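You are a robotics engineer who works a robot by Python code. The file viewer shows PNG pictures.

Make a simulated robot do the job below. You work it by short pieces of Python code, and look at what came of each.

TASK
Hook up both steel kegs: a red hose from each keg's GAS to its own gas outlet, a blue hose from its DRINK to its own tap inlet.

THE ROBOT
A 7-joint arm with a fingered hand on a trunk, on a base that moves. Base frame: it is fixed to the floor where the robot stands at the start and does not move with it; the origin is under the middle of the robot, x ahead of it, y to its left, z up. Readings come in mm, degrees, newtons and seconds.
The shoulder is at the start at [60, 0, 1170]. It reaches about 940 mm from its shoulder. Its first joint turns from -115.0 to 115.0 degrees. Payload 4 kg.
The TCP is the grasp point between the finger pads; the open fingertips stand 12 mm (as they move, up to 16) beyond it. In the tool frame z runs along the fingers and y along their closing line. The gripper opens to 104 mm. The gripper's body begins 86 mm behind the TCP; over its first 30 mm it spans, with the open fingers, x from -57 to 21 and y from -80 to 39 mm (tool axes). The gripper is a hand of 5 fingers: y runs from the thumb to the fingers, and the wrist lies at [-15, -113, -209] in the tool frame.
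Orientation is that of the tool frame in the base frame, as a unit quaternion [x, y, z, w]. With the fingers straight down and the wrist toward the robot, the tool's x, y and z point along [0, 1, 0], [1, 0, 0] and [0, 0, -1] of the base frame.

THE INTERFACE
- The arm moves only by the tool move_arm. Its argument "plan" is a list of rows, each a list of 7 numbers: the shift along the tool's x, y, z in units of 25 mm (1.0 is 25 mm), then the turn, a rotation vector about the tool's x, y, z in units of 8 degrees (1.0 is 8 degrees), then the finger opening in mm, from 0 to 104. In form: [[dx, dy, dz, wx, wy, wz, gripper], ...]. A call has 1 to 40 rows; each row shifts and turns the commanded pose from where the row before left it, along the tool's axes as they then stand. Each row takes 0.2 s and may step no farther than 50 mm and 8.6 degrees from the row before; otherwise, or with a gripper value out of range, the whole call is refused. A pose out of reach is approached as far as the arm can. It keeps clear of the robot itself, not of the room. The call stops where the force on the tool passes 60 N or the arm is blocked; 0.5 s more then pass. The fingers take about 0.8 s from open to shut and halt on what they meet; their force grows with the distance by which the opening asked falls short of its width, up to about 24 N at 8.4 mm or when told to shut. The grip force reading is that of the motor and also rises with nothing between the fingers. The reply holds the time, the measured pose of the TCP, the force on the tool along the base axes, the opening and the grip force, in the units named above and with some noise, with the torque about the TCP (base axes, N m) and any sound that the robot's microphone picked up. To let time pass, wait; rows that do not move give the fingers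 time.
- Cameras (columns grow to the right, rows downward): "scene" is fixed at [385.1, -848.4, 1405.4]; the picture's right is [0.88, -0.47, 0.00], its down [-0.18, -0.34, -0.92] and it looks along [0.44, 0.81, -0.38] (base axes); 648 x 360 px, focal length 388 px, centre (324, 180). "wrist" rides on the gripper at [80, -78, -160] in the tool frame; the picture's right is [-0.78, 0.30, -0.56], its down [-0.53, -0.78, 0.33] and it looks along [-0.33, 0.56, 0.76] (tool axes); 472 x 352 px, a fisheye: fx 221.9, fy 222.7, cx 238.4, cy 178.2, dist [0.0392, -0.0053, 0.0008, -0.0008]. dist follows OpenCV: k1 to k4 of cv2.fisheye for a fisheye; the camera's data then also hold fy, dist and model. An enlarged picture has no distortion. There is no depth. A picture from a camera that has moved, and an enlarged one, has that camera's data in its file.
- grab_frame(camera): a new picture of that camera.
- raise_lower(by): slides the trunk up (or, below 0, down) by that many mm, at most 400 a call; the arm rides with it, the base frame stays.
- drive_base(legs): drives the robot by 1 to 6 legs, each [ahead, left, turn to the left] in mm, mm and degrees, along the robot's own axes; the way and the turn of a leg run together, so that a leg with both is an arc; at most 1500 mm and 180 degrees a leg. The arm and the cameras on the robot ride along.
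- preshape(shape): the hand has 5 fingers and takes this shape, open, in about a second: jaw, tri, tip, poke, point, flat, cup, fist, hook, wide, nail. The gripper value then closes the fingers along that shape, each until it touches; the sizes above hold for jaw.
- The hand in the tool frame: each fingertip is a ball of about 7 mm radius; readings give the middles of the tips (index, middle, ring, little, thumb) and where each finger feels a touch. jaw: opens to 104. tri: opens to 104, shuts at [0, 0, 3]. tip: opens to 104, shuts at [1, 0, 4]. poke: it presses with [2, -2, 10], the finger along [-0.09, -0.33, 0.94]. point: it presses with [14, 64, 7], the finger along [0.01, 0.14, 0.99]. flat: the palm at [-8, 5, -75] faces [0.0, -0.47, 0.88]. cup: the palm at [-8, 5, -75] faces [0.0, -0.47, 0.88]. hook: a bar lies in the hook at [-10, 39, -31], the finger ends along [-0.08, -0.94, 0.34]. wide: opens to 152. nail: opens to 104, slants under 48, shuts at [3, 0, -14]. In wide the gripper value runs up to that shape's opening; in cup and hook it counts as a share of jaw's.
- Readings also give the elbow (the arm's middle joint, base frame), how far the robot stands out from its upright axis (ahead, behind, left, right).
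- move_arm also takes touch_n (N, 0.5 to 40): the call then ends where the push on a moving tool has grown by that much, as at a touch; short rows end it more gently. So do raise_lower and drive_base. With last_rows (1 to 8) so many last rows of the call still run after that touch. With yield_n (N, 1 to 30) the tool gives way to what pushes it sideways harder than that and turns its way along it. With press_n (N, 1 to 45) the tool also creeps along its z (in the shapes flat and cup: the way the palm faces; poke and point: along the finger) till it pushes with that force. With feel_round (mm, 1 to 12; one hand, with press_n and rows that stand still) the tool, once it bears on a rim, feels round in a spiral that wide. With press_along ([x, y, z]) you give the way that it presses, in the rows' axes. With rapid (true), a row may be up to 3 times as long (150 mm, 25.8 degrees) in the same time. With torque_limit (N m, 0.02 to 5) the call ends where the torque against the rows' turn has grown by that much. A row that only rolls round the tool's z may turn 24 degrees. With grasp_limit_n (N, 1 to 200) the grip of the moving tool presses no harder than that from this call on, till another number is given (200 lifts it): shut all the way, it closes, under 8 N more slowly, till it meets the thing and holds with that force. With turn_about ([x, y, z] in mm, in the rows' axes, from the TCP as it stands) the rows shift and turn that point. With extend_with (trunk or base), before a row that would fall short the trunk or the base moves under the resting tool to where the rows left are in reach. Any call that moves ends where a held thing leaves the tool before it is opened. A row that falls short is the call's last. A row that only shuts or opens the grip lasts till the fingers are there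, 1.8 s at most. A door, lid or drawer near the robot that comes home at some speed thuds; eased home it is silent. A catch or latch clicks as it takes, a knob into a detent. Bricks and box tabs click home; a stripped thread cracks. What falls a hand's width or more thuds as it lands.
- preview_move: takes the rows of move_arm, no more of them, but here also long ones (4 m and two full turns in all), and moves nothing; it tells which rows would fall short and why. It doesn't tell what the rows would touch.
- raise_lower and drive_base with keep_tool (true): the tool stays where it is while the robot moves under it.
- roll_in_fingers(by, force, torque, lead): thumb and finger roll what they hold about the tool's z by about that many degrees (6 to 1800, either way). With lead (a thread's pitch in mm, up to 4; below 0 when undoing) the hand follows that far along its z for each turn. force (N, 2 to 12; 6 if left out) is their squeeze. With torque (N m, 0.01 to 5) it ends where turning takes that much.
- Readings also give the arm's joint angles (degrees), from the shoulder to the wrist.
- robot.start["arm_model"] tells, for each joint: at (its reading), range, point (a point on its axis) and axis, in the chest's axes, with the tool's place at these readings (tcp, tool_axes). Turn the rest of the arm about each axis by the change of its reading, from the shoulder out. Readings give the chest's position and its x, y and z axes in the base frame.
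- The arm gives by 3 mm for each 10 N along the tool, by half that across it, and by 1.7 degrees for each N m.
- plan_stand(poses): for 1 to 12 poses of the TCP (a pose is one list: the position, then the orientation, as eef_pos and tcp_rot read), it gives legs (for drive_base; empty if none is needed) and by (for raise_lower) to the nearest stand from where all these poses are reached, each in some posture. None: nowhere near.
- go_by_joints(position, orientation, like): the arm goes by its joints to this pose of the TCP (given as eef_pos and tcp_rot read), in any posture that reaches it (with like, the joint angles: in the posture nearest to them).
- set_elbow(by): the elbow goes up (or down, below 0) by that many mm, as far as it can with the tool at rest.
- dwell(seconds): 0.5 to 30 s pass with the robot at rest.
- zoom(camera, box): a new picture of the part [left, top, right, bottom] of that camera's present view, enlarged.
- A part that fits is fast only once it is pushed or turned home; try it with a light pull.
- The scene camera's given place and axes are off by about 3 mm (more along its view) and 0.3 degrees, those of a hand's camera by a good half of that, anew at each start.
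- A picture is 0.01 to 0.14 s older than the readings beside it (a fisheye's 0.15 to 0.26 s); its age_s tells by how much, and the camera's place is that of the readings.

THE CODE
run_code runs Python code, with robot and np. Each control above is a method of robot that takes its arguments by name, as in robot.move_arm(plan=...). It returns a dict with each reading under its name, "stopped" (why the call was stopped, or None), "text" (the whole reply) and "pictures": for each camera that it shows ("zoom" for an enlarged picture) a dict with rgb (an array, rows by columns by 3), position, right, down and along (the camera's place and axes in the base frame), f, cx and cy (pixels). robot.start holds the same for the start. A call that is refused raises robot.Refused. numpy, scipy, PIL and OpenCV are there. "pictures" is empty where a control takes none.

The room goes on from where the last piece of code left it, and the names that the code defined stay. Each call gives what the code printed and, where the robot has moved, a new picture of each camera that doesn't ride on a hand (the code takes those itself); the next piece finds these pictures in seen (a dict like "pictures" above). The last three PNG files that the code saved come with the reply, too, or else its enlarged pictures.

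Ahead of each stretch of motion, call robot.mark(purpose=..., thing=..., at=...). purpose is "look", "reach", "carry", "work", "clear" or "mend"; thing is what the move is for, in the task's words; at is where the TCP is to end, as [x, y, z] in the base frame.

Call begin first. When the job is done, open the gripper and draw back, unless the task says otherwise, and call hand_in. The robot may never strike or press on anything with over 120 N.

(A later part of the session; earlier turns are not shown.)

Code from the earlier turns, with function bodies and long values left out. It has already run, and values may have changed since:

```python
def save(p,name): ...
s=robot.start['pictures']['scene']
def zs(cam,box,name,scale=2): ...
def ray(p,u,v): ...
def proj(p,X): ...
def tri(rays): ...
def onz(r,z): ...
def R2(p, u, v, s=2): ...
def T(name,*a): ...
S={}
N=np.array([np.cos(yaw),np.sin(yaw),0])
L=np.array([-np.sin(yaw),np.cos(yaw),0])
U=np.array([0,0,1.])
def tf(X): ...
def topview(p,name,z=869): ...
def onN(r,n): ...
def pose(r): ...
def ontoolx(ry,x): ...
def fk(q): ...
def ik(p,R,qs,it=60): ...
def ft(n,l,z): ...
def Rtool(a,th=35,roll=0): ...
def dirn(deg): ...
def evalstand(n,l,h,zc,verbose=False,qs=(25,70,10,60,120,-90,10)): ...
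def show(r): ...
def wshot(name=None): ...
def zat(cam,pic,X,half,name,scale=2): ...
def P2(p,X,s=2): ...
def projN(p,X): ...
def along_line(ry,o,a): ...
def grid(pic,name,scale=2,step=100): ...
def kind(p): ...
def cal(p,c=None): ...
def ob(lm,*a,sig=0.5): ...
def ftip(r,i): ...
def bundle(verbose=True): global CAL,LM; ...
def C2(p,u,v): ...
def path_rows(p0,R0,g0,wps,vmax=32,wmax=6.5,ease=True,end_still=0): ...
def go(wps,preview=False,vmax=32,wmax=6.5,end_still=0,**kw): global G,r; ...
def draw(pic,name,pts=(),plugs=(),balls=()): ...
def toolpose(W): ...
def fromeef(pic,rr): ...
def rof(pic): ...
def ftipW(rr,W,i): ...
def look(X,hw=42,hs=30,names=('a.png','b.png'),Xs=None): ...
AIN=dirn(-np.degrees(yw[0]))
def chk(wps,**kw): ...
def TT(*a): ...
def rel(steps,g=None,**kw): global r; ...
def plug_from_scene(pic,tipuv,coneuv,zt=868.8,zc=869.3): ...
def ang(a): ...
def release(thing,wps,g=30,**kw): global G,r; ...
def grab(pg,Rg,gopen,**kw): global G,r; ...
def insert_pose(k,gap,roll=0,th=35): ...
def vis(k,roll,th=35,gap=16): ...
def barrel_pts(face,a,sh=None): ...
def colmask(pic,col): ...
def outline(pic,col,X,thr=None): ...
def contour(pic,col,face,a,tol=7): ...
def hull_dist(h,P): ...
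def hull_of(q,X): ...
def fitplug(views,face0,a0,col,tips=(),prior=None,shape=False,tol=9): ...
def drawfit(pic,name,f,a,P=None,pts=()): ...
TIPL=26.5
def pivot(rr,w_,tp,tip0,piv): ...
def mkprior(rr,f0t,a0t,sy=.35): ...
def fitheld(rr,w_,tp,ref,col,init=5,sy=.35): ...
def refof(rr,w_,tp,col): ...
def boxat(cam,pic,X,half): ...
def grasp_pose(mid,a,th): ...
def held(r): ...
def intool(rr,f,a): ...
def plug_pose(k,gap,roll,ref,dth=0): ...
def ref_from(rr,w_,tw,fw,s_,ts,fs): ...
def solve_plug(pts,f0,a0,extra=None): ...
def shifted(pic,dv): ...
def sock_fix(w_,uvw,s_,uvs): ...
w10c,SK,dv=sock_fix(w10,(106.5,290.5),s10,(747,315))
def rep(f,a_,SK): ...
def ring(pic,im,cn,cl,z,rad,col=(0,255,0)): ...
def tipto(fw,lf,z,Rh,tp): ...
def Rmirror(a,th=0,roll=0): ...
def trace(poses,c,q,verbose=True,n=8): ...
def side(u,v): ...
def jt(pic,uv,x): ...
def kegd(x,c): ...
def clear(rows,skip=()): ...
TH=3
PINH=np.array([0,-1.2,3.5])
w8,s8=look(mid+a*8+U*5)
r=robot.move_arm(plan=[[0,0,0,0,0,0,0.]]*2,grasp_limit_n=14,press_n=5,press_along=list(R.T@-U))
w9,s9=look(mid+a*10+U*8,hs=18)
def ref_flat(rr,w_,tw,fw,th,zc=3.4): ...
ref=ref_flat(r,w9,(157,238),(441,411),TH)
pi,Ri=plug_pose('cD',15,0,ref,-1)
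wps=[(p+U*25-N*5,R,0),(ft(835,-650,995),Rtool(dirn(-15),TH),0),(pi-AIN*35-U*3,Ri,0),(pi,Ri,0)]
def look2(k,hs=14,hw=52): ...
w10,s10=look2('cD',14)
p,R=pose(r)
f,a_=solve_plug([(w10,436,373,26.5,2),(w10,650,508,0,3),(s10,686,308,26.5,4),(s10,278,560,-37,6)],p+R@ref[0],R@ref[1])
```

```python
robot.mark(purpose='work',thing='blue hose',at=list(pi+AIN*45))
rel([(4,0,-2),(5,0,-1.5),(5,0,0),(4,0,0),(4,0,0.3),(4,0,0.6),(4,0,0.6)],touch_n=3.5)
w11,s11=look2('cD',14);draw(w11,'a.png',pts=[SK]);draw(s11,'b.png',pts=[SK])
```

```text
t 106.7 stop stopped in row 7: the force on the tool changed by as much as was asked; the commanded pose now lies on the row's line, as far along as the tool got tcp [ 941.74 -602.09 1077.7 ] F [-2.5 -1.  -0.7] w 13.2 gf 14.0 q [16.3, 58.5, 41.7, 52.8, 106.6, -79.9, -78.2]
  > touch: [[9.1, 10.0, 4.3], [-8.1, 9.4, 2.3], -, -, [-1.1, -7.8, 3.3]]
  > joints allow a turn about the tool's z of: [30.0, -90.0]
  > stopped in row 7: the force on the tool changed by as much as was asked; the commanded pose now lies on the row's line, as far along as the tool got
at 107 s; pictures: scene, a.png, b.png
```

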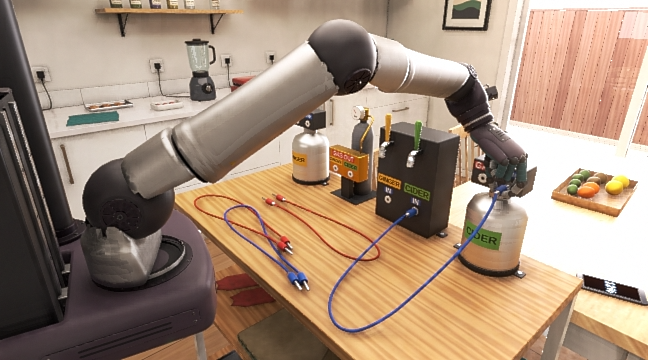

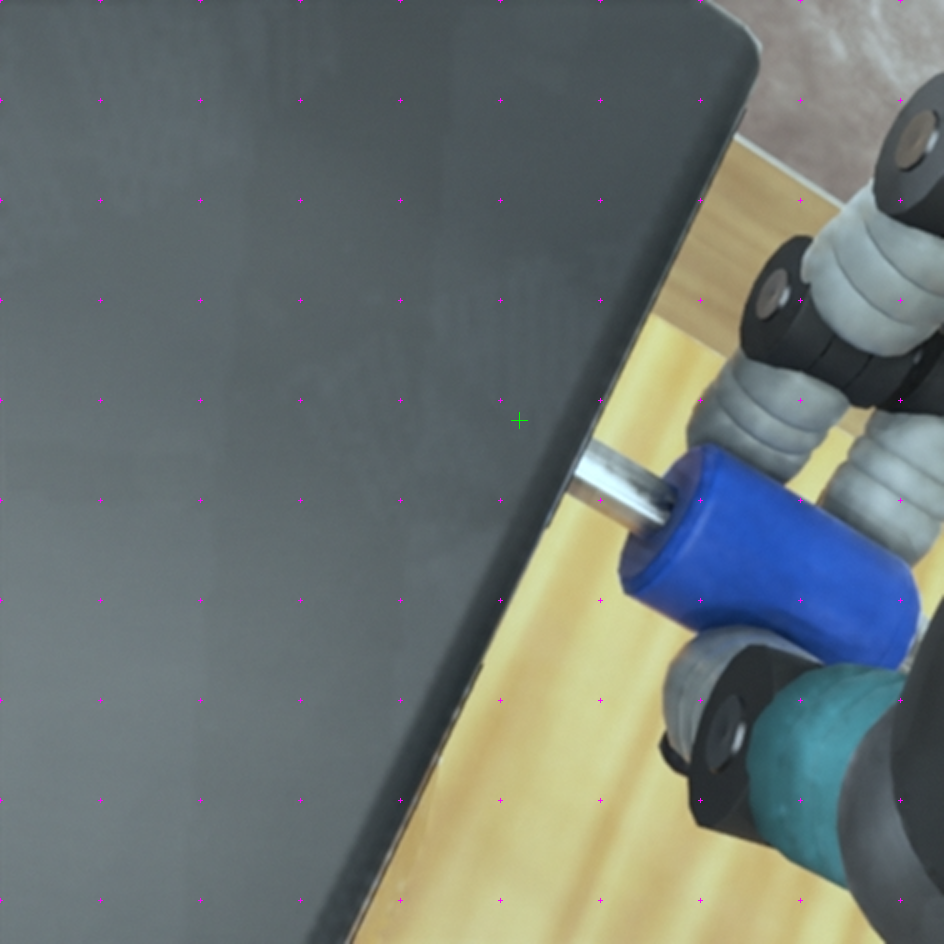

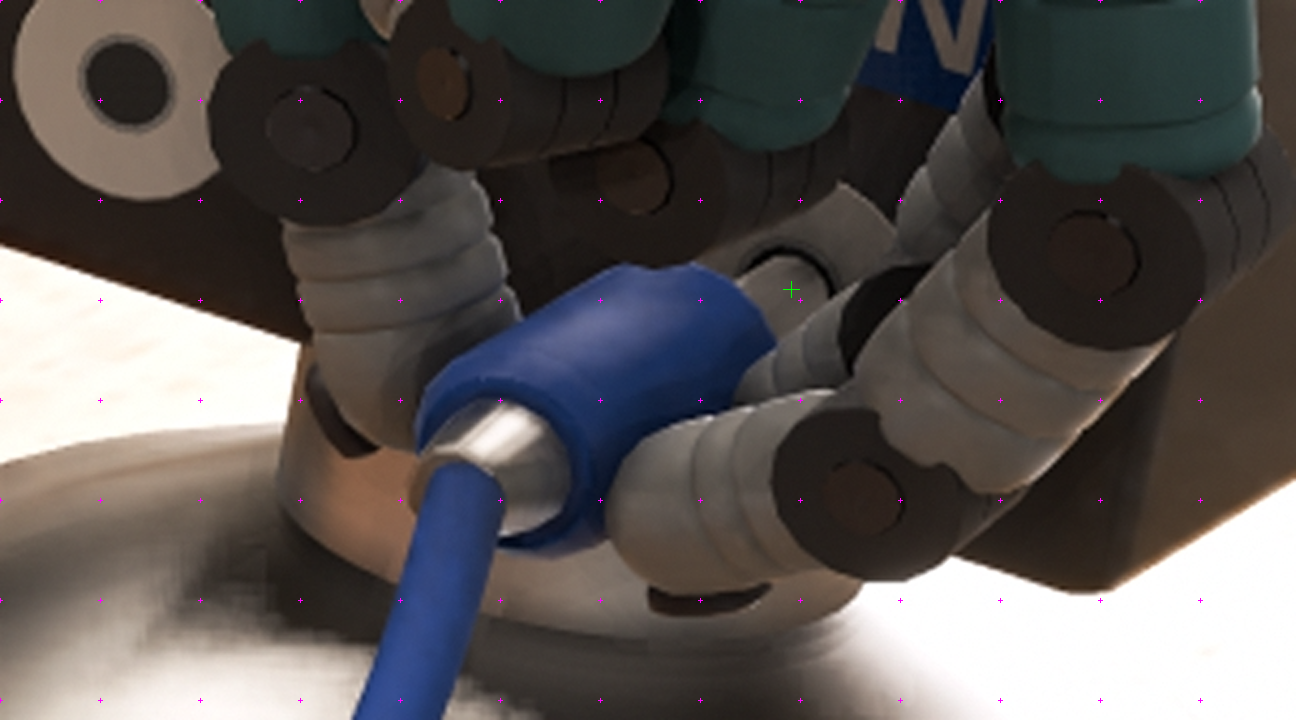

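```python
rel([(3,0,0.7),(3,0,0.6)]+[(3,0,0)]*6+[(0,0,0)]*2,touch_n=22,grasp_limit_n=200);print(r['fingertips'],r['torque'])
w11,s11=look2('cD',14);draw(w11,'a.png',pts=[SK]);draw(s11,'b.png',pts=[SK])
```

```text
t 109.0 stop None tcp [ 958.7  -604.18 1078.8 ] F [-18.5   0.7   0.8] w 9.8 gf 24.2 q [13.0, 62.5, 41.2, 44.1, 106.1, -82.1, -81.8]
  > mean force: [-18.67, -2.58, 0.08]
  > touch: [[9.0, 8.8, 4.5], [-7.0, 9.2, 3.6], -, -, [-3.6, -9.1, 2.9]]
  > joints allow a turn about the tool's z of: [20.0, -80.0]
[[8.8, 11.6, 3.7], [-7.6, 12.0, 2.8], [-24.9, -4.5, -64.9], [-36.7, -6.1, -70.2], [-4.2, -12.8, 1.2]] [0.06, -0.1, -0.28]
at 109 s; pictures: scene, a.png, b.png
```

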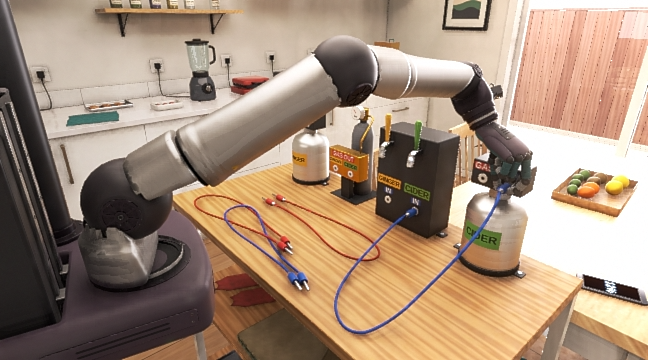

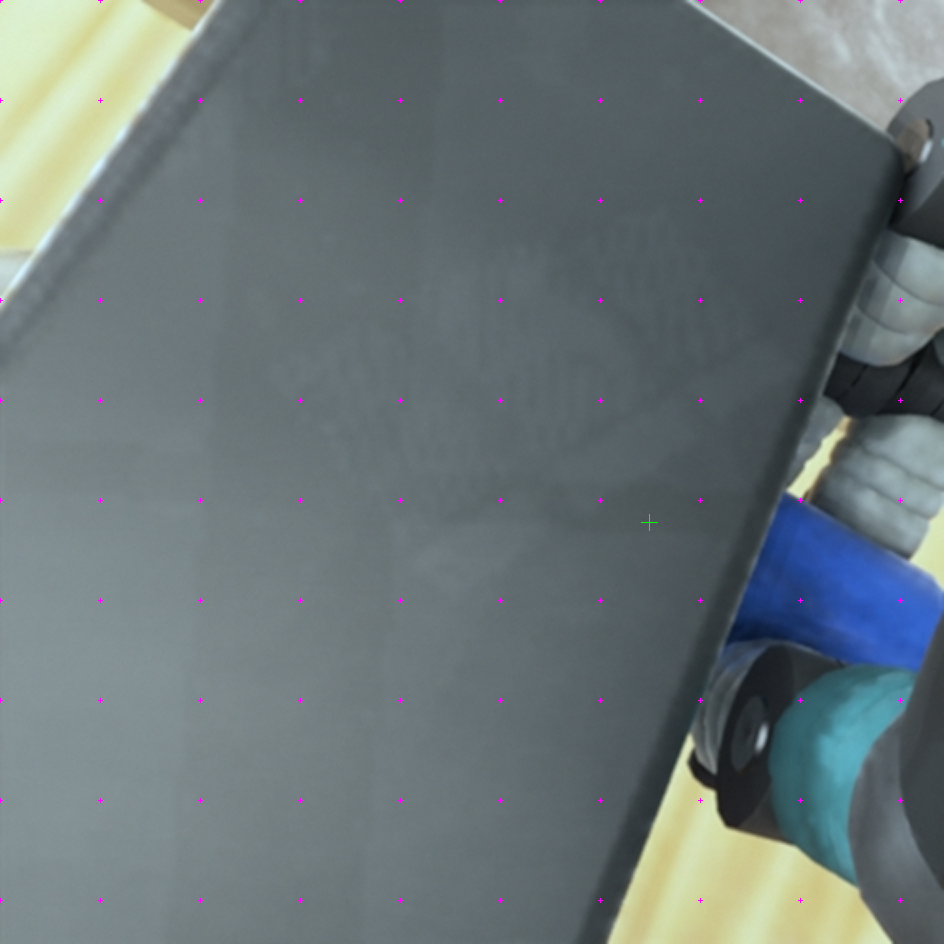

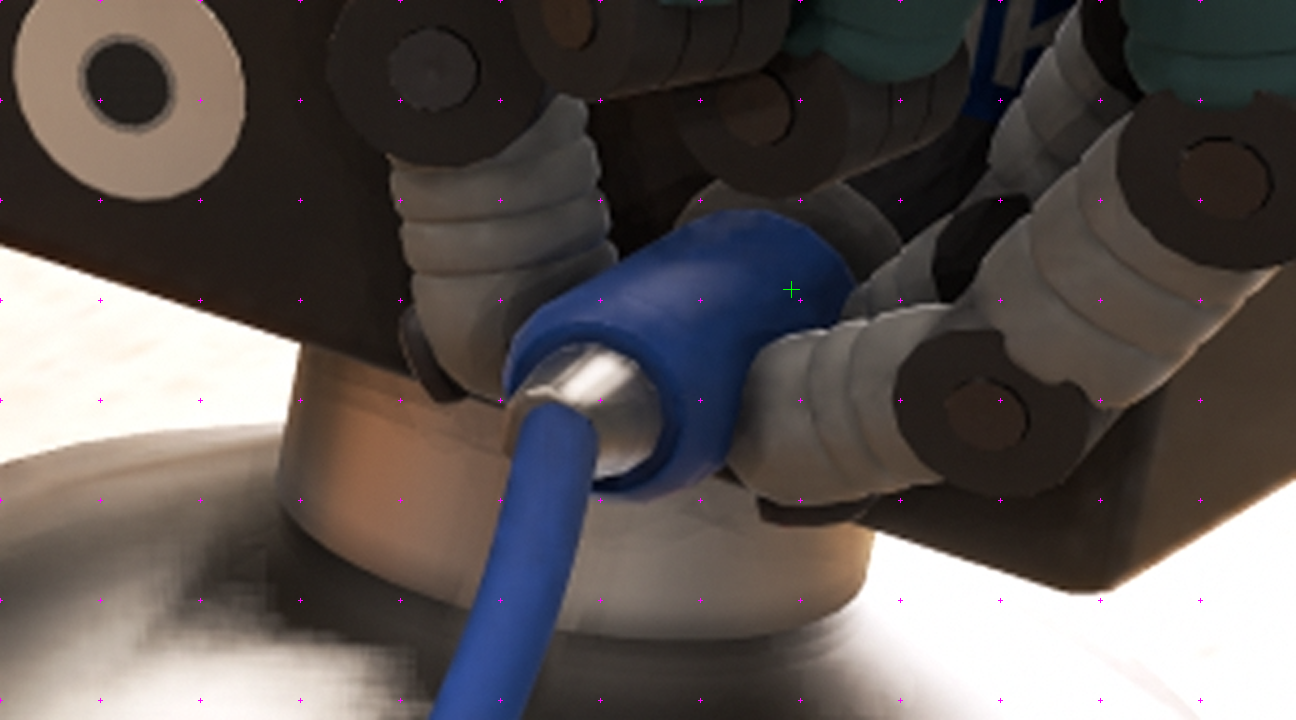

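```python
def gap_fit(pic,col,SKx,g0=3,tol=10):
    best=None
    f,a_=SKx-AIN*g0,AIN
    f,a_,Ps=fitplug([pic],f,a_,col,prior=lambda f,a:np.tile([((f-SKx)@np.cross(U,AIN))/.4,(f-SKx)[2]/.4,a@np.cross(U,AIN)*57/2,a[2]*57/2],10),tol=tol)
    print('gap %.1f'%(-(f-SKx)@AIN));return f,a_,Ps
print(along_line(C2(s11,553,428),SK,AIN),along_line(C2(s11,592,408),SK,AIN))
f,a_,Ps=gap_fit(s11,'b',SK);drawfit(s11,'a.png',f,a_,Ps[0],pts=[f-a_*37,SK])
p,R=pose(r);print('index front to face',(SK-ftip(r,0))@AIN-6.4)
```

```text
(np.float64(-40.5), np.float64(0.7)) (np.float64(-34.3), np.float64(0.8))
gap 5.0
index front to face -0.26136297693079324
at 109 s; pictures: a.png
```

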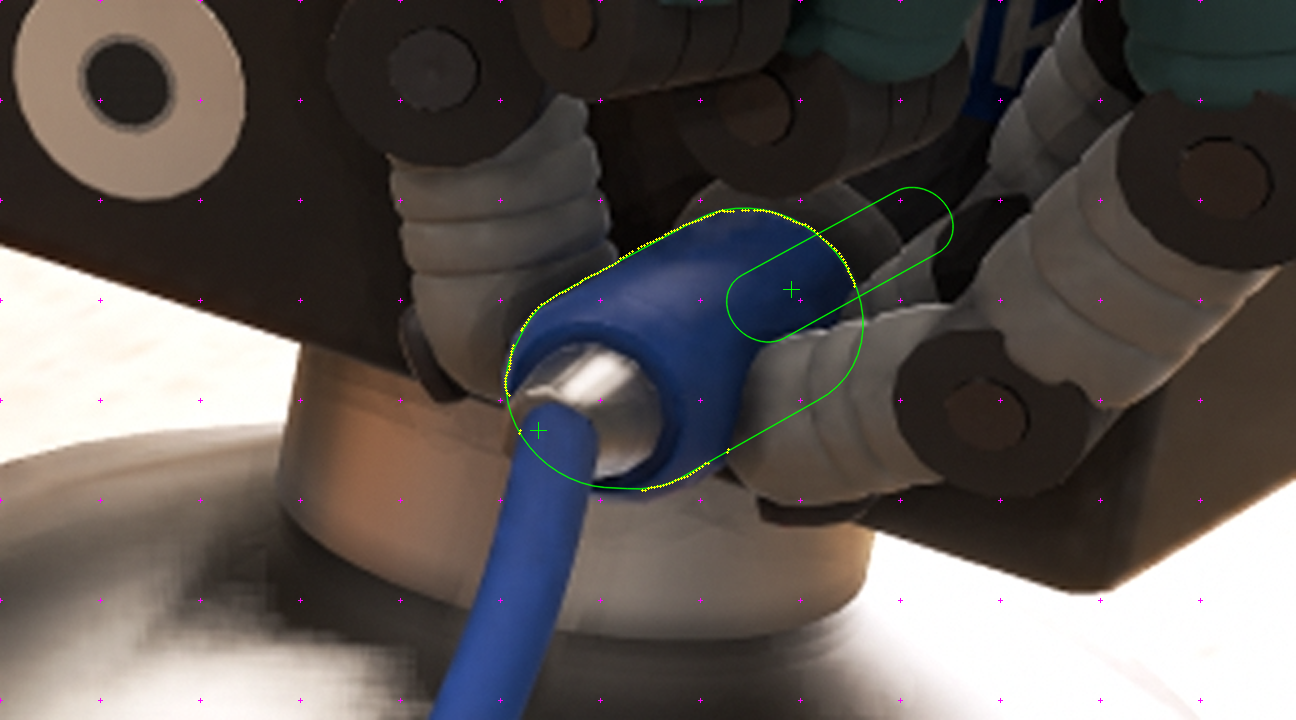

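```python
robot.mark(purpose='mend',thing='blue hose',at=list(ft(949,-603,1079)))
rel([(-5,0,0,0),(-4.5,0,0,0),(0,0,0,24),(-4,0,0,24),(-4.5,0,0,24),(0,0,0,24),(0,0,0,0),(0,0,0,0)]);print(r['fingertips'])
w11,s11=look2('cD',14);f,a_,Ps=gap_fit(s11,'b',SK,5);drawfit(s11,'b.png',f,a_,Ps[0],pts=[f-a_*37,SK]);draw(w11,'a.png')
```

```text
t 112.5 stop None tcp [ 947.4  -602.44 1078.6 ] F [-1.  0.  0.] w 14.0 gf 19.1 q [15.5, 59.5, 41.7, 50.6, 106.3, -80.3, -79.4]
  > mean force: [-0.18, -0.27, 0.0]
  > touch: [[8.2, 9.5, 2.6], [-7.5, 7.9, 3.4], -, -, [0.7, -8.0, 3.1]]
  > joints allow a turn about the tool's z of: [30.0, -90.0]
[[8.1, 14.7, 3.9], [-8.9, 12.1, 2.7], [-25.6, -6.2, -59.6], [-35.7, -8.4, -66.7], [0.3, -13.4, 2.0]]
gap 5.4
at 112 s; pictures: scene, b.png, a.png
```

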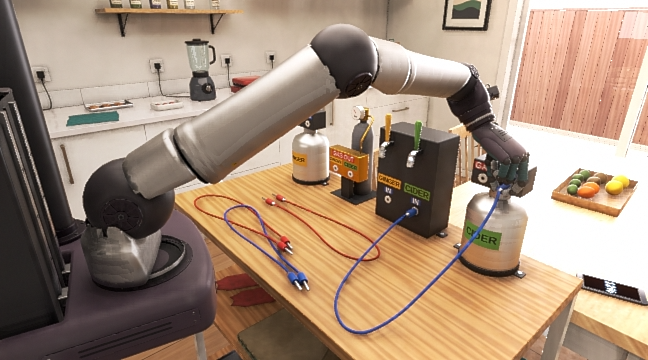

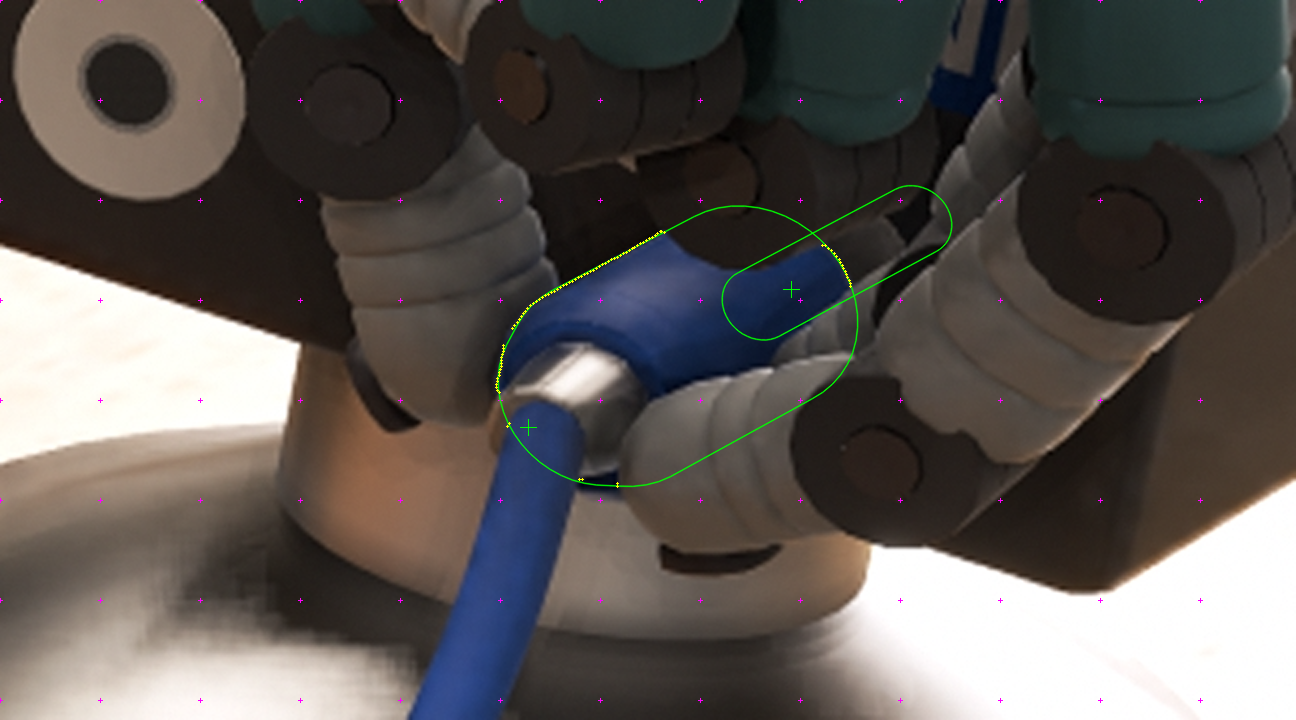

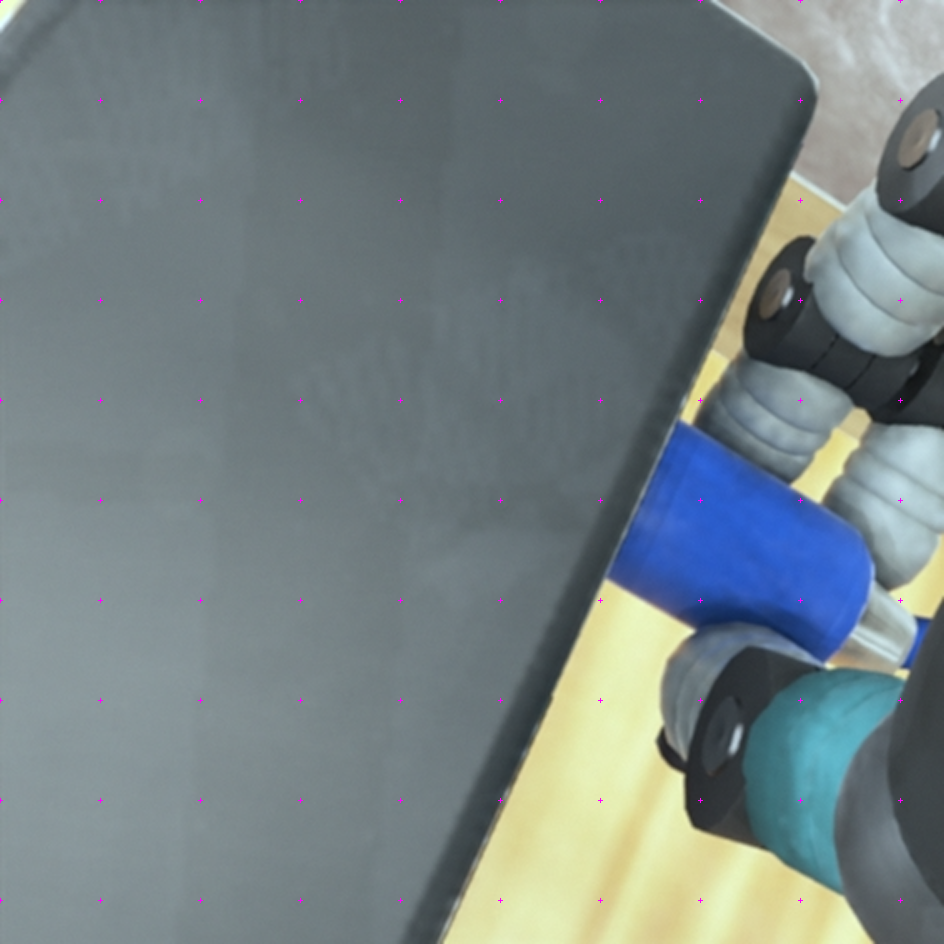

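```python
robot.mark(purpose='work',thing='blue hose',at=list(ft(954,-603,1079)))
rel([(3,0,0)]*5+[(0,0,0)]*2,touch_n=24);print(r['fingertips'],r['torque'])
w11,s11=look2('cD',14);f,a_,Ps=gap_fit(s11,'b',SK,2);drawfit(s11,'b.png',f,a_,Ps[0],pts=[f-a_*37,SK])
```

```text
t 114.0 stop None tcp [ 955.13 -604.09 1077.5 ] F [-19.4   0.4   0.2] w 12.3 gf 23.7 q [13.4, 62.1, 41.3, 45.1, 106.1, -82.1, -81.6]
  > mean force: [-18.69, -3.53, -0.04]
  > touch: [[8.8, 9.0, 2.8], [-6.6, 7.9, 3.0], -, -, [-2.2, -9.0, 2.9]]
  > joints allow a turn about the tool's z of: [20.0, -80.0]
  > heard: snap
[[8.4, 13.3, 2.5], [-8.9, 12.1, 2.7], [-25.0, -4.9, -64.9], [-37.1, -5.6, -69.9], [-2.4, -13.9, 1.6]] [-0.01, 0.04, -0.19]
gap 0.0
at 114 s; pictures: scene, b.png
```

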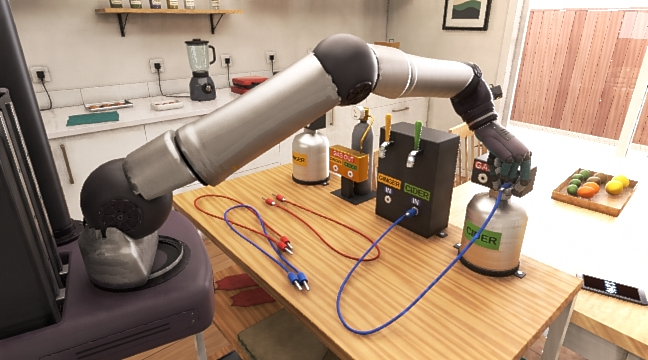

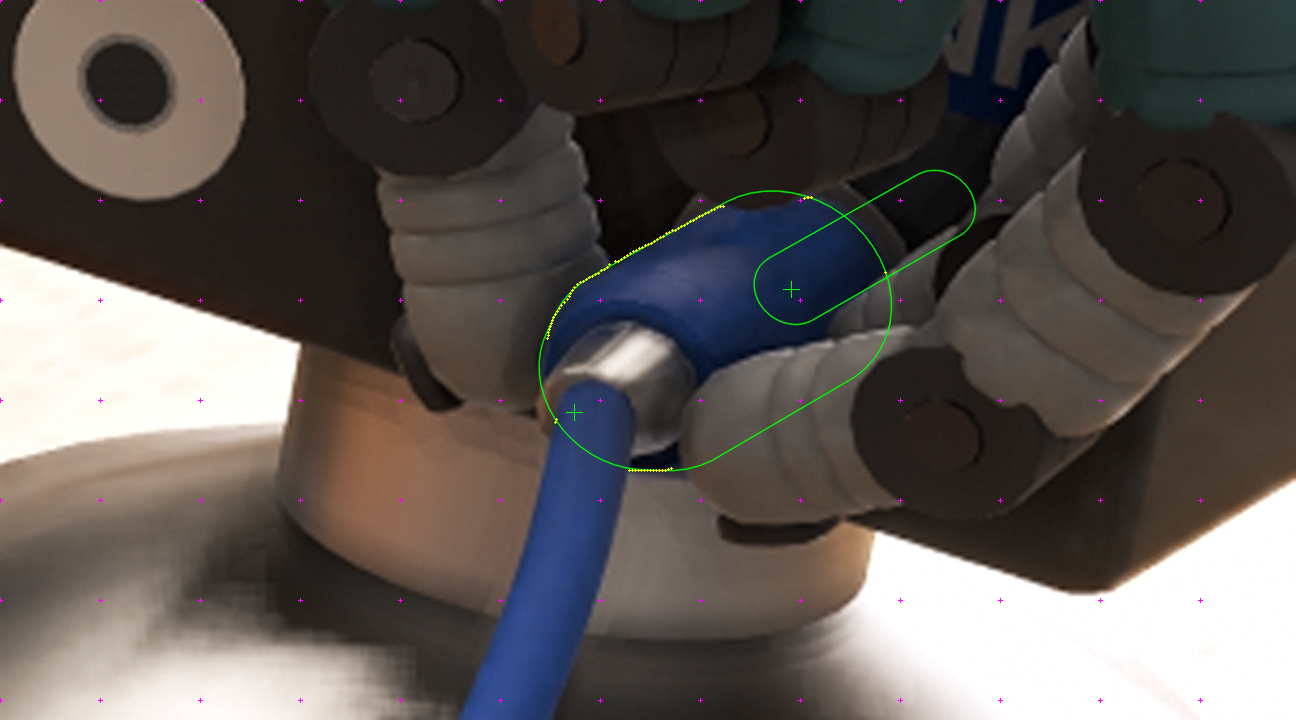

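```python
rel([(-4,0,0),(-4,0,0),(-4.5,0,0),(0,0,0),(0,0,0),(0,0,0)])
w11,s11=look2('cD',14);f,a_,Ps=gap_fit(s11,'b',SK,0.5)
sP=zs('scene',[255,186,309,216],'a.png');draw(sP,'a.png')
sR=zs('scene',[200,185,420,345],'b.png')
```

```text
t 115.3 stop None tcp [ 952.   -602.05 1078.  ] F [ 4.5 -0.4 -2.5] w 11.9 gf 24.4 q [15.0, 60.0, 41.8, 49.4, 106.2, -80.7, -79.8]
  > mean force: [3.38, -0.83, -1.66]
  > touch: [[9.5, 10.3, 3.9], [-6.3, 8.0, 3.1], -, -, [0.4, -8.1, 3.0]]
  > joints allow a turn about the tool's z of: [30.0, -80.0]
gap -0.5
at 115 s; pictures: scene, a.png, b.png
```

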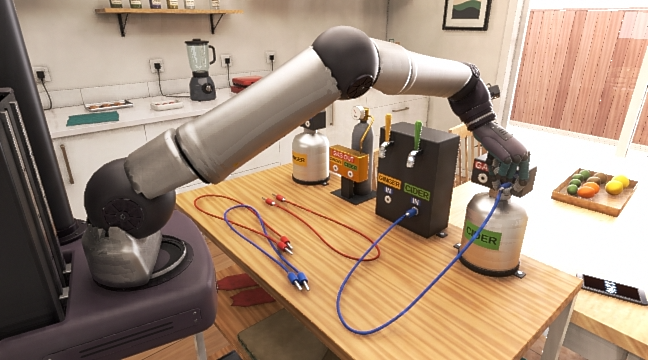

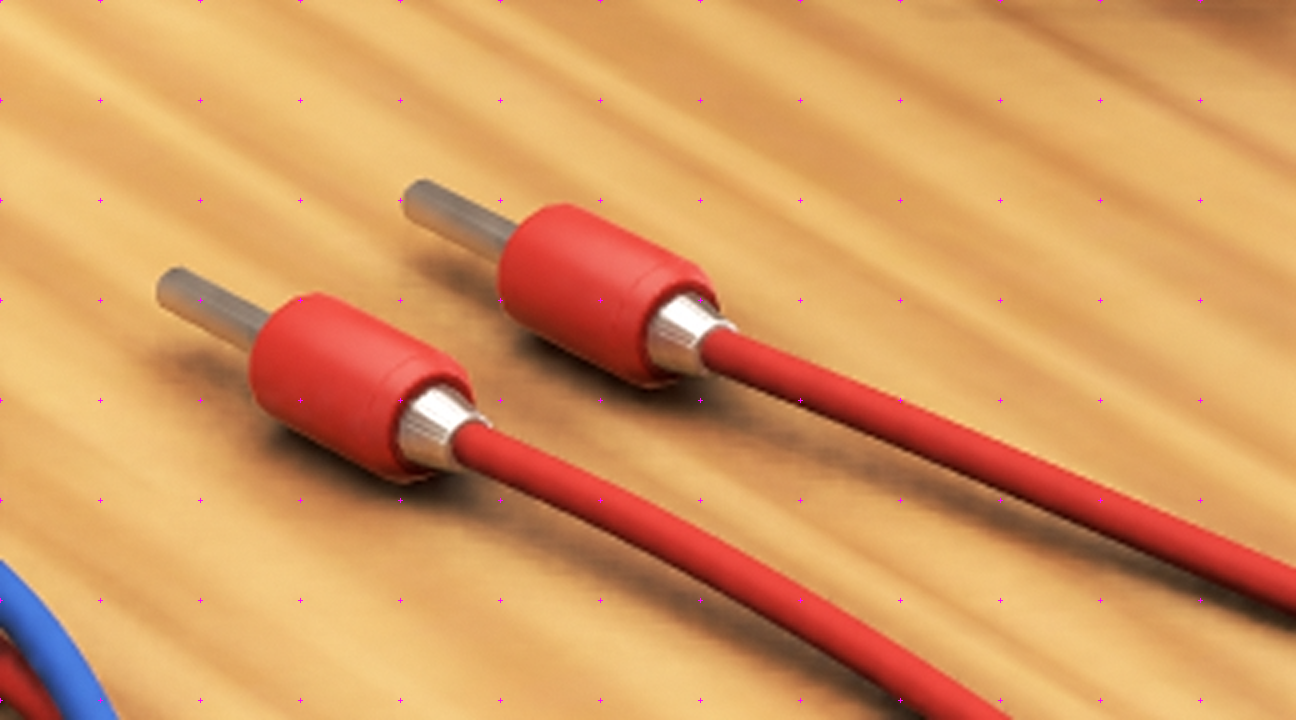

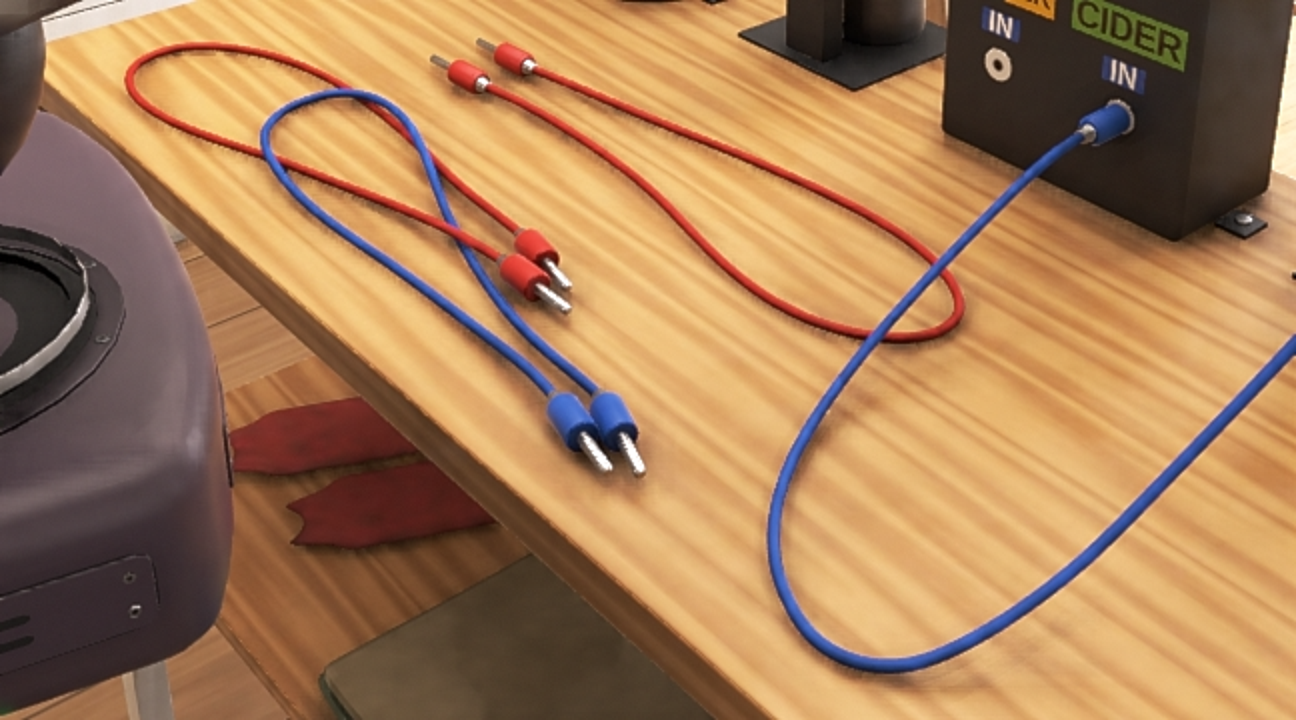

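```python
mid,a=plug_from_scene(sP,(425,202),(715,345))
BACK=3.5
pg,Rg=grasp_pose(mid,a,TH)
p,R=pose(r);G=28.
wps=[(p-AIN*22+U*32,R,28),(ft(850,-480,1110),Rtool(dirn(15),TH),28),(ft(800,-180,1020),Rtool(dirn(60),TH),28),(ft(822,25,935),Rtool(dirn(90),TH),26),(pg+U*22,Rg,25)]
chk(wps+[(pg,Rg,25)],vmax=40)
c=np.array(r['chest position']);trace([(str(i),w[0],w[1]) for i,w in enumerate(wps)],c,np.array(r['joint angles']));
```

```text
mid [822.75  26.05 869.  ] dir 92.7 len 63.4
clearance [(('tIP', 'table'), 20), (('iPIP', 'cHead'), 21), (('tIP', 'cHead'), 24), (('tMid', 'cHead'), 30), (('knuck', 'table'), 33), (('iPIP', 'table'), 35), (('knuck', 'cHead'), 41)] q [-26.  73.  49.  77.  75. -51. -79.]
23 every row is in reach
0 [ 19.  56.  46.  54. 105. -83. -79.] 0.0 0.0 elbow [ 554. -516. 1367.] wrist [ 899. -488. 1317.]
1 [ 24.  41.  54.  86. 108. -77. -70.] 0.0 0.0 elbow [ 490. -502. 1435.] wrist [ 796. -377. 1318.]
2 [ -2.  47.  57. 101.  93. -66. -65.] 0.0 0.0 elbow [ 557. -415. 1409.] wrist [ 689. -146. 1228.]
3 [-25.  67.  53.  78.  81. -56. -82.] 0.0 0.0 elbow [ 621. -298. 1306.] wrist [ 709.   -1. 1143.]
4 [-25.  71.  50.  78.  77. -52. -81.] 0.0 0.0 elbow [ 629. -295. 1286.] wrist [ 712.   -9. 1102.]
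at 115 s; pictures: scene
```

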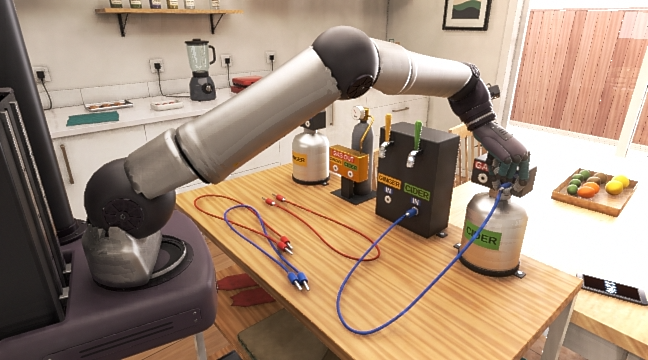

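```python
def release(thing,at,g=28,fw=1.5):
    global r,G
    robot.mark(purpose='clear',thing=thing,at=list(at))
    p,R=pose(r);r=robot.move_arm(plan=[[*(R.T@AIN*fw/25),0,0,0,float(g)],[0,0,0,0,0,0,float(g)]]);G=float(g);show(r)
release('blue hose',wps[0][0])
robot.mark(purpose='reach',thing='red hose',at=list(pg))
go(wps,vmax=40,end_still=2)
def check_over(col,tol=12):
    global w8,s8,mid,a
    w8,s8=look(mid+a*8+U*5)
    f,a_,Ps=fitplug([w8],mid+a*14,a,col,prior=lambda f,a:np.tile([(f[2]-869.2)/1.,a[2]*57/1.],40),tol=tol);print('was',tf(mid),round(ang(a),1),'now',tf(f-a_*13.75),round(ang(a_),1))
    drawfit(w8,'a.png',f,a_,Ps[0]);draw(s8,'b.png',plugs=[(mid,a)],balls=[ftip(r,0),ftip(r,1),ftip(r,4)])
    return f,a_
f,a_=check_over('r')
```

```text
t 116.3 stop None tcp [ 950.72 -602.27 1080.2 ] F [-0.2 -0.1 -0.1] w 28.5 gf 0.1 q [14.9, 60.1, 41.8, 49.0, 106.2, -80.8, -80.1]
  > joints allow a turn about the tool's z of: [30.0, -80.0]
t 122.0 stop None tcp [823.59  22.59 895.7 ] F [0.2 0.3 0.4] w 27.2 gf 0.1 q [-24.8, 69.8, 49.4, 78.6, 77.4, -51.2, -80.6]
  > mean force: [-0.06, 0.16, 0.25]
  > joints allow a turn about the tool's z of: [90.0, -40.0]
  err [-0.33  0.17  1.4 ] [ 0.44 -0.01 -0.26]
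was [822.75  26.05 869.  ] 92.7 now [822.42  26.8  869.1 ] 92.3
at 122 s; pictures: scene, a.png, b.png
```

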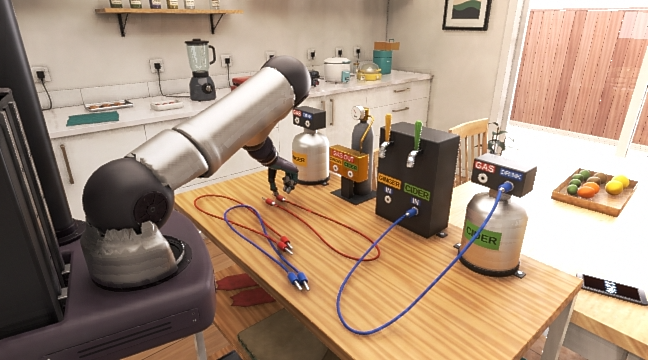

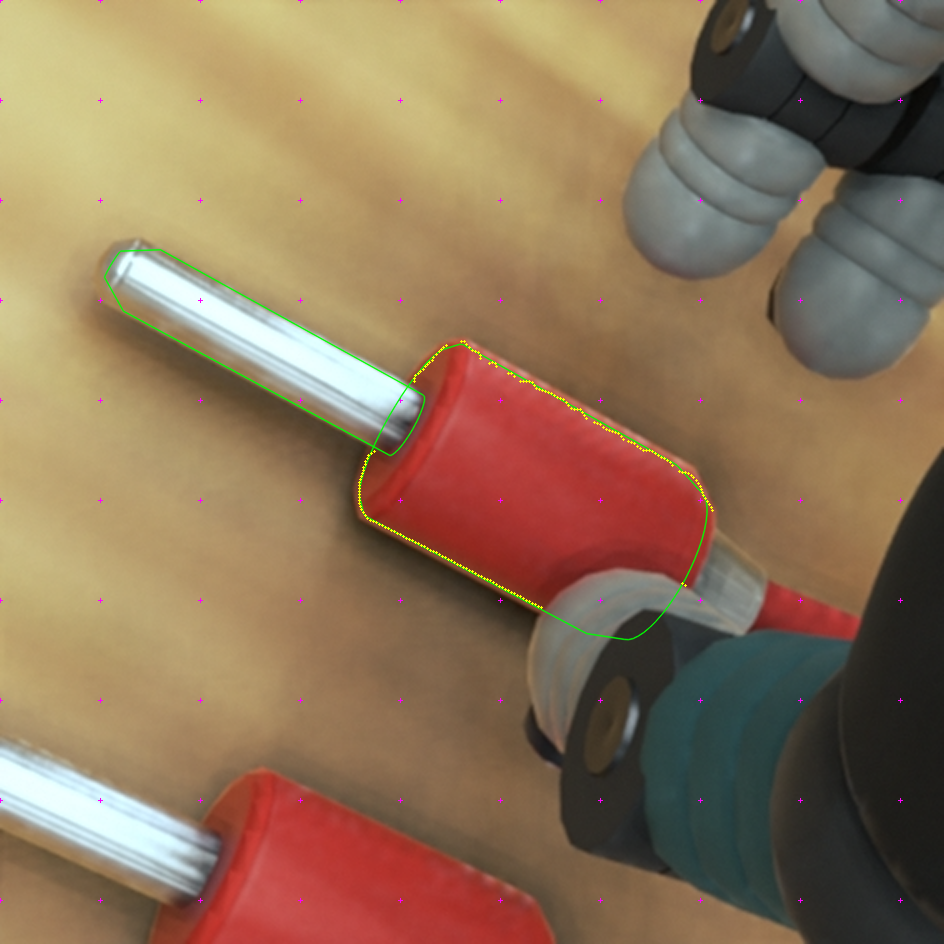

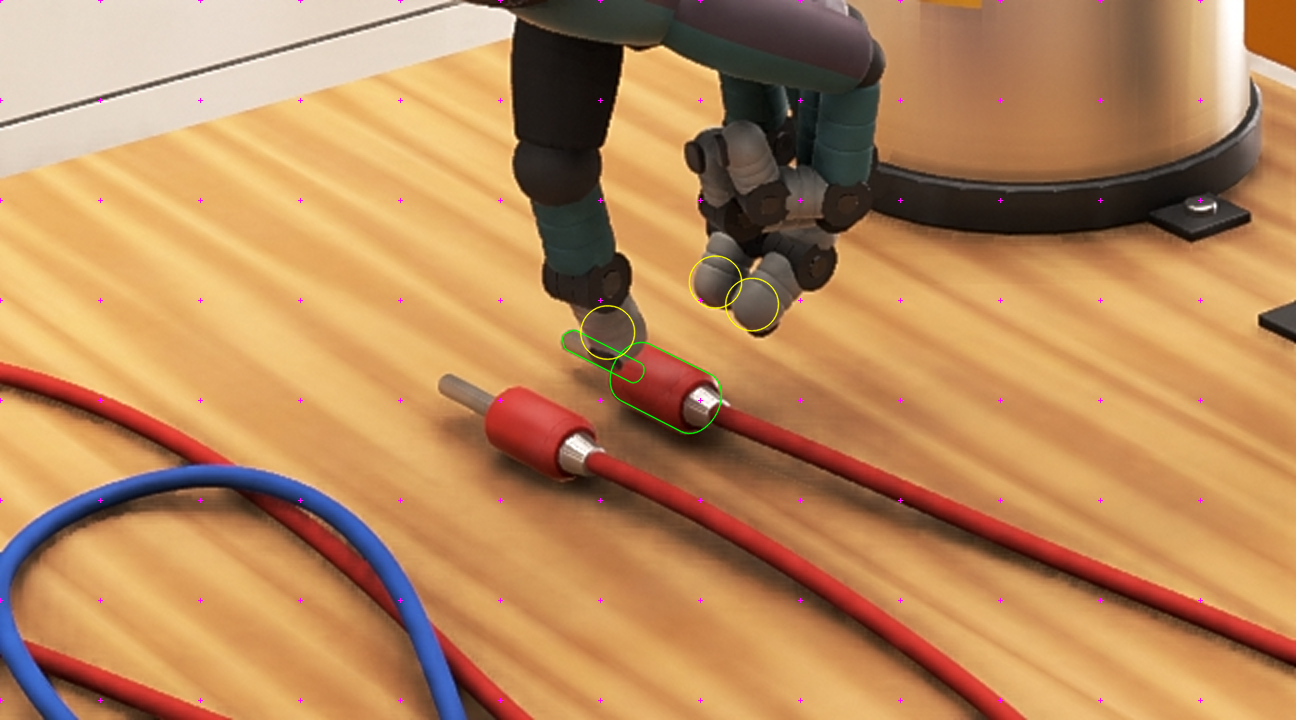

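```python
def take(f,a_,gopen=25,lim=14,press=5):
    global r,G,mid,a,w9,s9
    mid=f-a_*13.75;mid[2]=869;a=a_*[1,1,0];a/=np.linalg.norm(a)
    pg,Rg=grasp_pose(mid,a,TH)
    go([(pg-U*3,Rg,gopen)],vmax=8,touch_n=5)
    p,R=pose(r)
    if p[2]>pg[2]+4: print('stopped high');return
    r=robot.move_arm(plan=[[0,0,0,0,0,0,0.]]*2,grasp_limit_n=lim,press_n=press,press_along=list(R.T@-U));G=0.;show(r)
    rel([(0,0,4),(0,0,6),(0,0,0)]);print(r['fingertips'])
    w9,s9=look(mid+a*10+U*8,hs=18);draw(w9,'a.png');draw(s9,'b.png',plugs=[(mid,a)])
take(f,a_)
```

```text
t 124.2 stop stopped in row 6: the force on the tool changed by as much as was asked; the commanded pose now lies on the row's line, as far along as the tool got tcp [824.26  24.18 871.4 ] F [0.5 0.8 1.3] w 22.8 gf 7.4 q [-26.1, 72.4, 47.9, 77.0, 75.8, -50.6, -79.6]
  > touch: [[8.7, 11.1, 3.0], [-9.1, 12.3, 5.3], -, -, [1.3, -7.4, 2.1]]
  > joints allow a turn about the tool's z of: [80.0, -40.0]
  > stopped in row 6: the force on the tool changed by as much as was asked; the commanded pose now lies on the row's line, as far along as the tool got
  err [0.7  1.01 2.1 ] [-0.39  0.03  0.32]
t 125.5 stop None tcp [824.5   24.33 871.4 ] F [1.3 0.  5.8] w 17.4 gf 14.3 q [-26.2, 72.4, 47.8, 76.9, 75.6, -50.6, -79.4]
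  > mean force: [-0.14, -0.39, 4.73]
  > touch: [[7.1, 11.0, 3.5], [-8.7, 10.9, 4.9], -, -, [0.1, -7.9, 2.6]]
  > joints allow a turn about the tool's z of: [80.0, -40.0]
t 126.4 stop None tcp [824.04  24.13 879.  ] F [ 0.6  0.1 -1.8] w 16.7 gf 9.7 q [-25.9, 71.5, 48.2, 77.4, 76.6, -50.9, -80.1]
  > touch: [[8.4, 10.6, 2.9], [-7.5, 10.5, 2.5], -, -, [-0.4, -8.4, 3.1]]
  > joints allow a turn about the tool's z of: [80.0, -40.0]
[[9.1, 15.2, 4.0], [-9.1, 15.5, 2.9], [-25.3, -4.9, -65.7], [-37.2, -6.0, -71.9], [-0.2, -13.2, 2.1]]
at 126 s; pictures: scene, a.png, b.png
```

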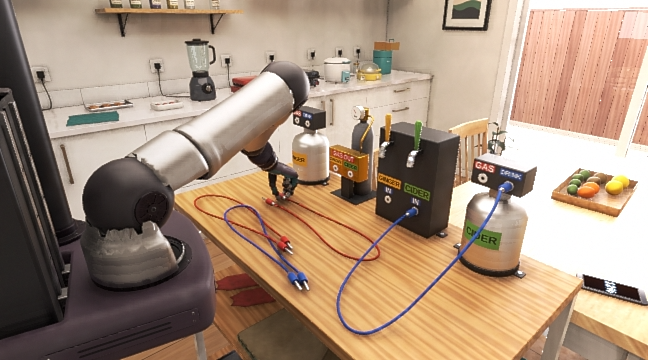

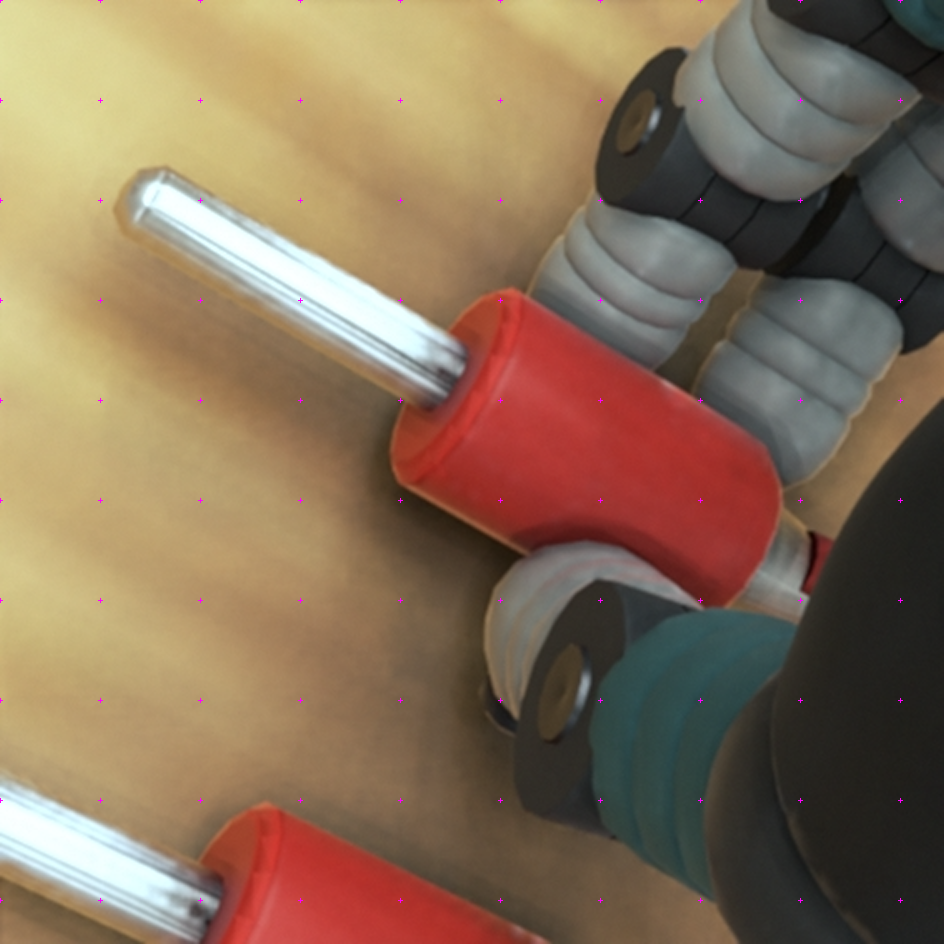

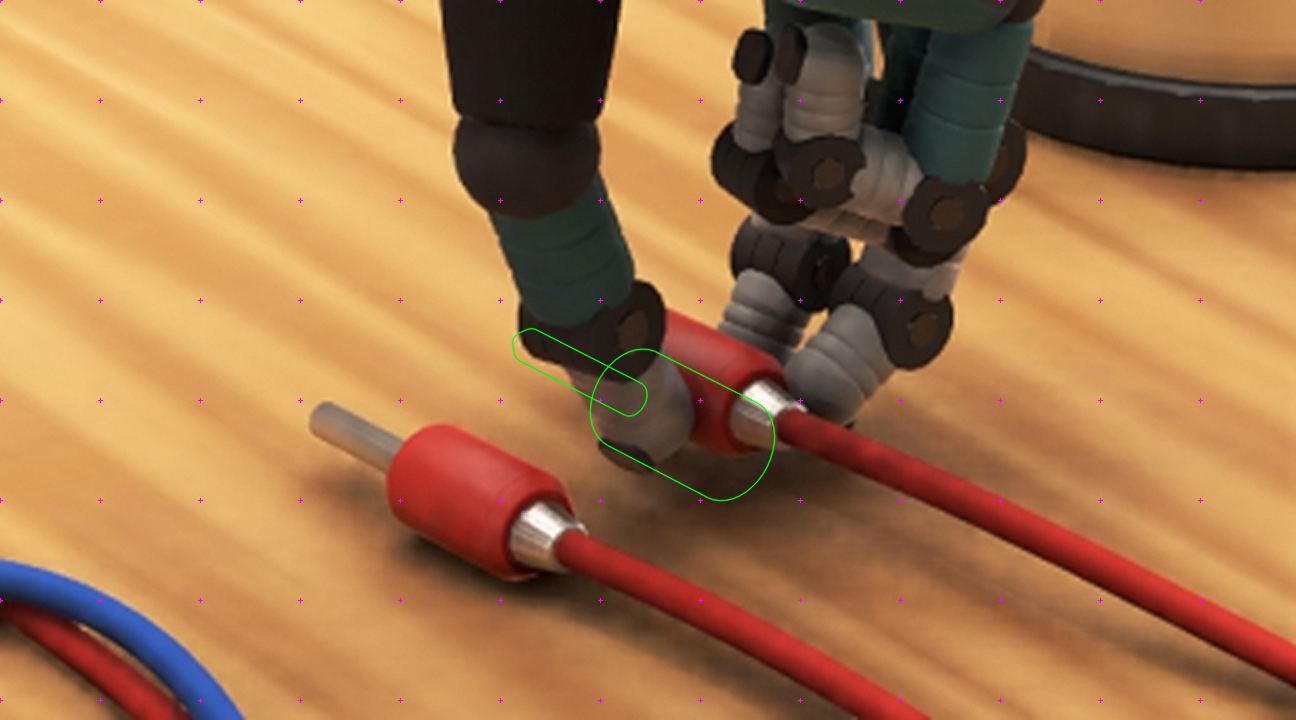

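```python
ref=ref_flat(r,w9,(155,205),(441,377),TH);print(ref)
p,R=pose(r)
pi,Ri=plug_pose('cG',15,0,ref,0);print(tf(pi),tf(Ri[:,0]),tf(Ri[:,2]))
wps=[(p+U*40+L*5,R,0),(ft(830,20,1040),Rtool(dirn(80),TH),0),(ft(835,-200,1135),Rtool(dirn(35),TH),0),(ft(850,-470,1105),Rtool(dirn(5),TH),0),(pi-AIN*28,Ri,0),(pi,Ri,0)]
chk(wps+[(pi+AIN*45,Ri,0)],vmax=36)
robot.mark(purpose='carry',thing='red hose',at=list(pi))
go(wps,vmax=36,wmax=6,end_still=2);print(r['fingertips'])
w10,s10=look2('cG',14);r10=r
draw(w10,'a.png',pts=[S['cG']]);draw(s10,'b.png',pts=[S['cG']])
```

```text
tip [45.14  3.06  5.77] face [18.41  2.46  4.36] len 26.8
(array([18.69,  2.47,  4.38]), array([1.  , 0.02, 0.05]))
[ 911.25 -542.86 1080.51] [1.   0.01 0.05] [ 0.05  0.   -1.  ]
clearance [(('iPIP', 'cHead'), 3), (('tIP', 'cHead'), 11), (('tMid', 'cHead'), 14), (('knuck', 'cHead'), 23), (('thumb', 'cHead'), 28), (('palm', 'cHead'), 35), (('tIP', 'table'), 42)] q [  9.  60.  41.  48. 107. -85. -77.]
26 every row is in reach
t 132.3 stop None tcp [ 911.99 -544.19 1079.3 ] F [0.3 0.3 0.1] w 14.9 gf 9.5 q [15.5, 53.0, 43.0, 64.0, 108.3, -81.5, -70.4]
  > mean force: [-0.07, 0.07, -0.23]
  > touch: [[8.4, 10.5, 2.4], [-7.8, 10.1, 2.6], -, -, [-0.2, -7.8, 2.1]]
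  > joints allow a turn about the tool's z of: [50.0, -90.0]
  err [ 0.74 -1.33 -1.21] [ 0.03 -0.34  0.12]
[[9.1, 15.2, 4.0], [-9.0, 14.1, 3.5], [-25.3, -4.9, -65.7], [-37.2, -6.0, -71.9], [-0.2, -13.2, 2.1]]
at 132 s; pictures: scene, a.png, b.png
```

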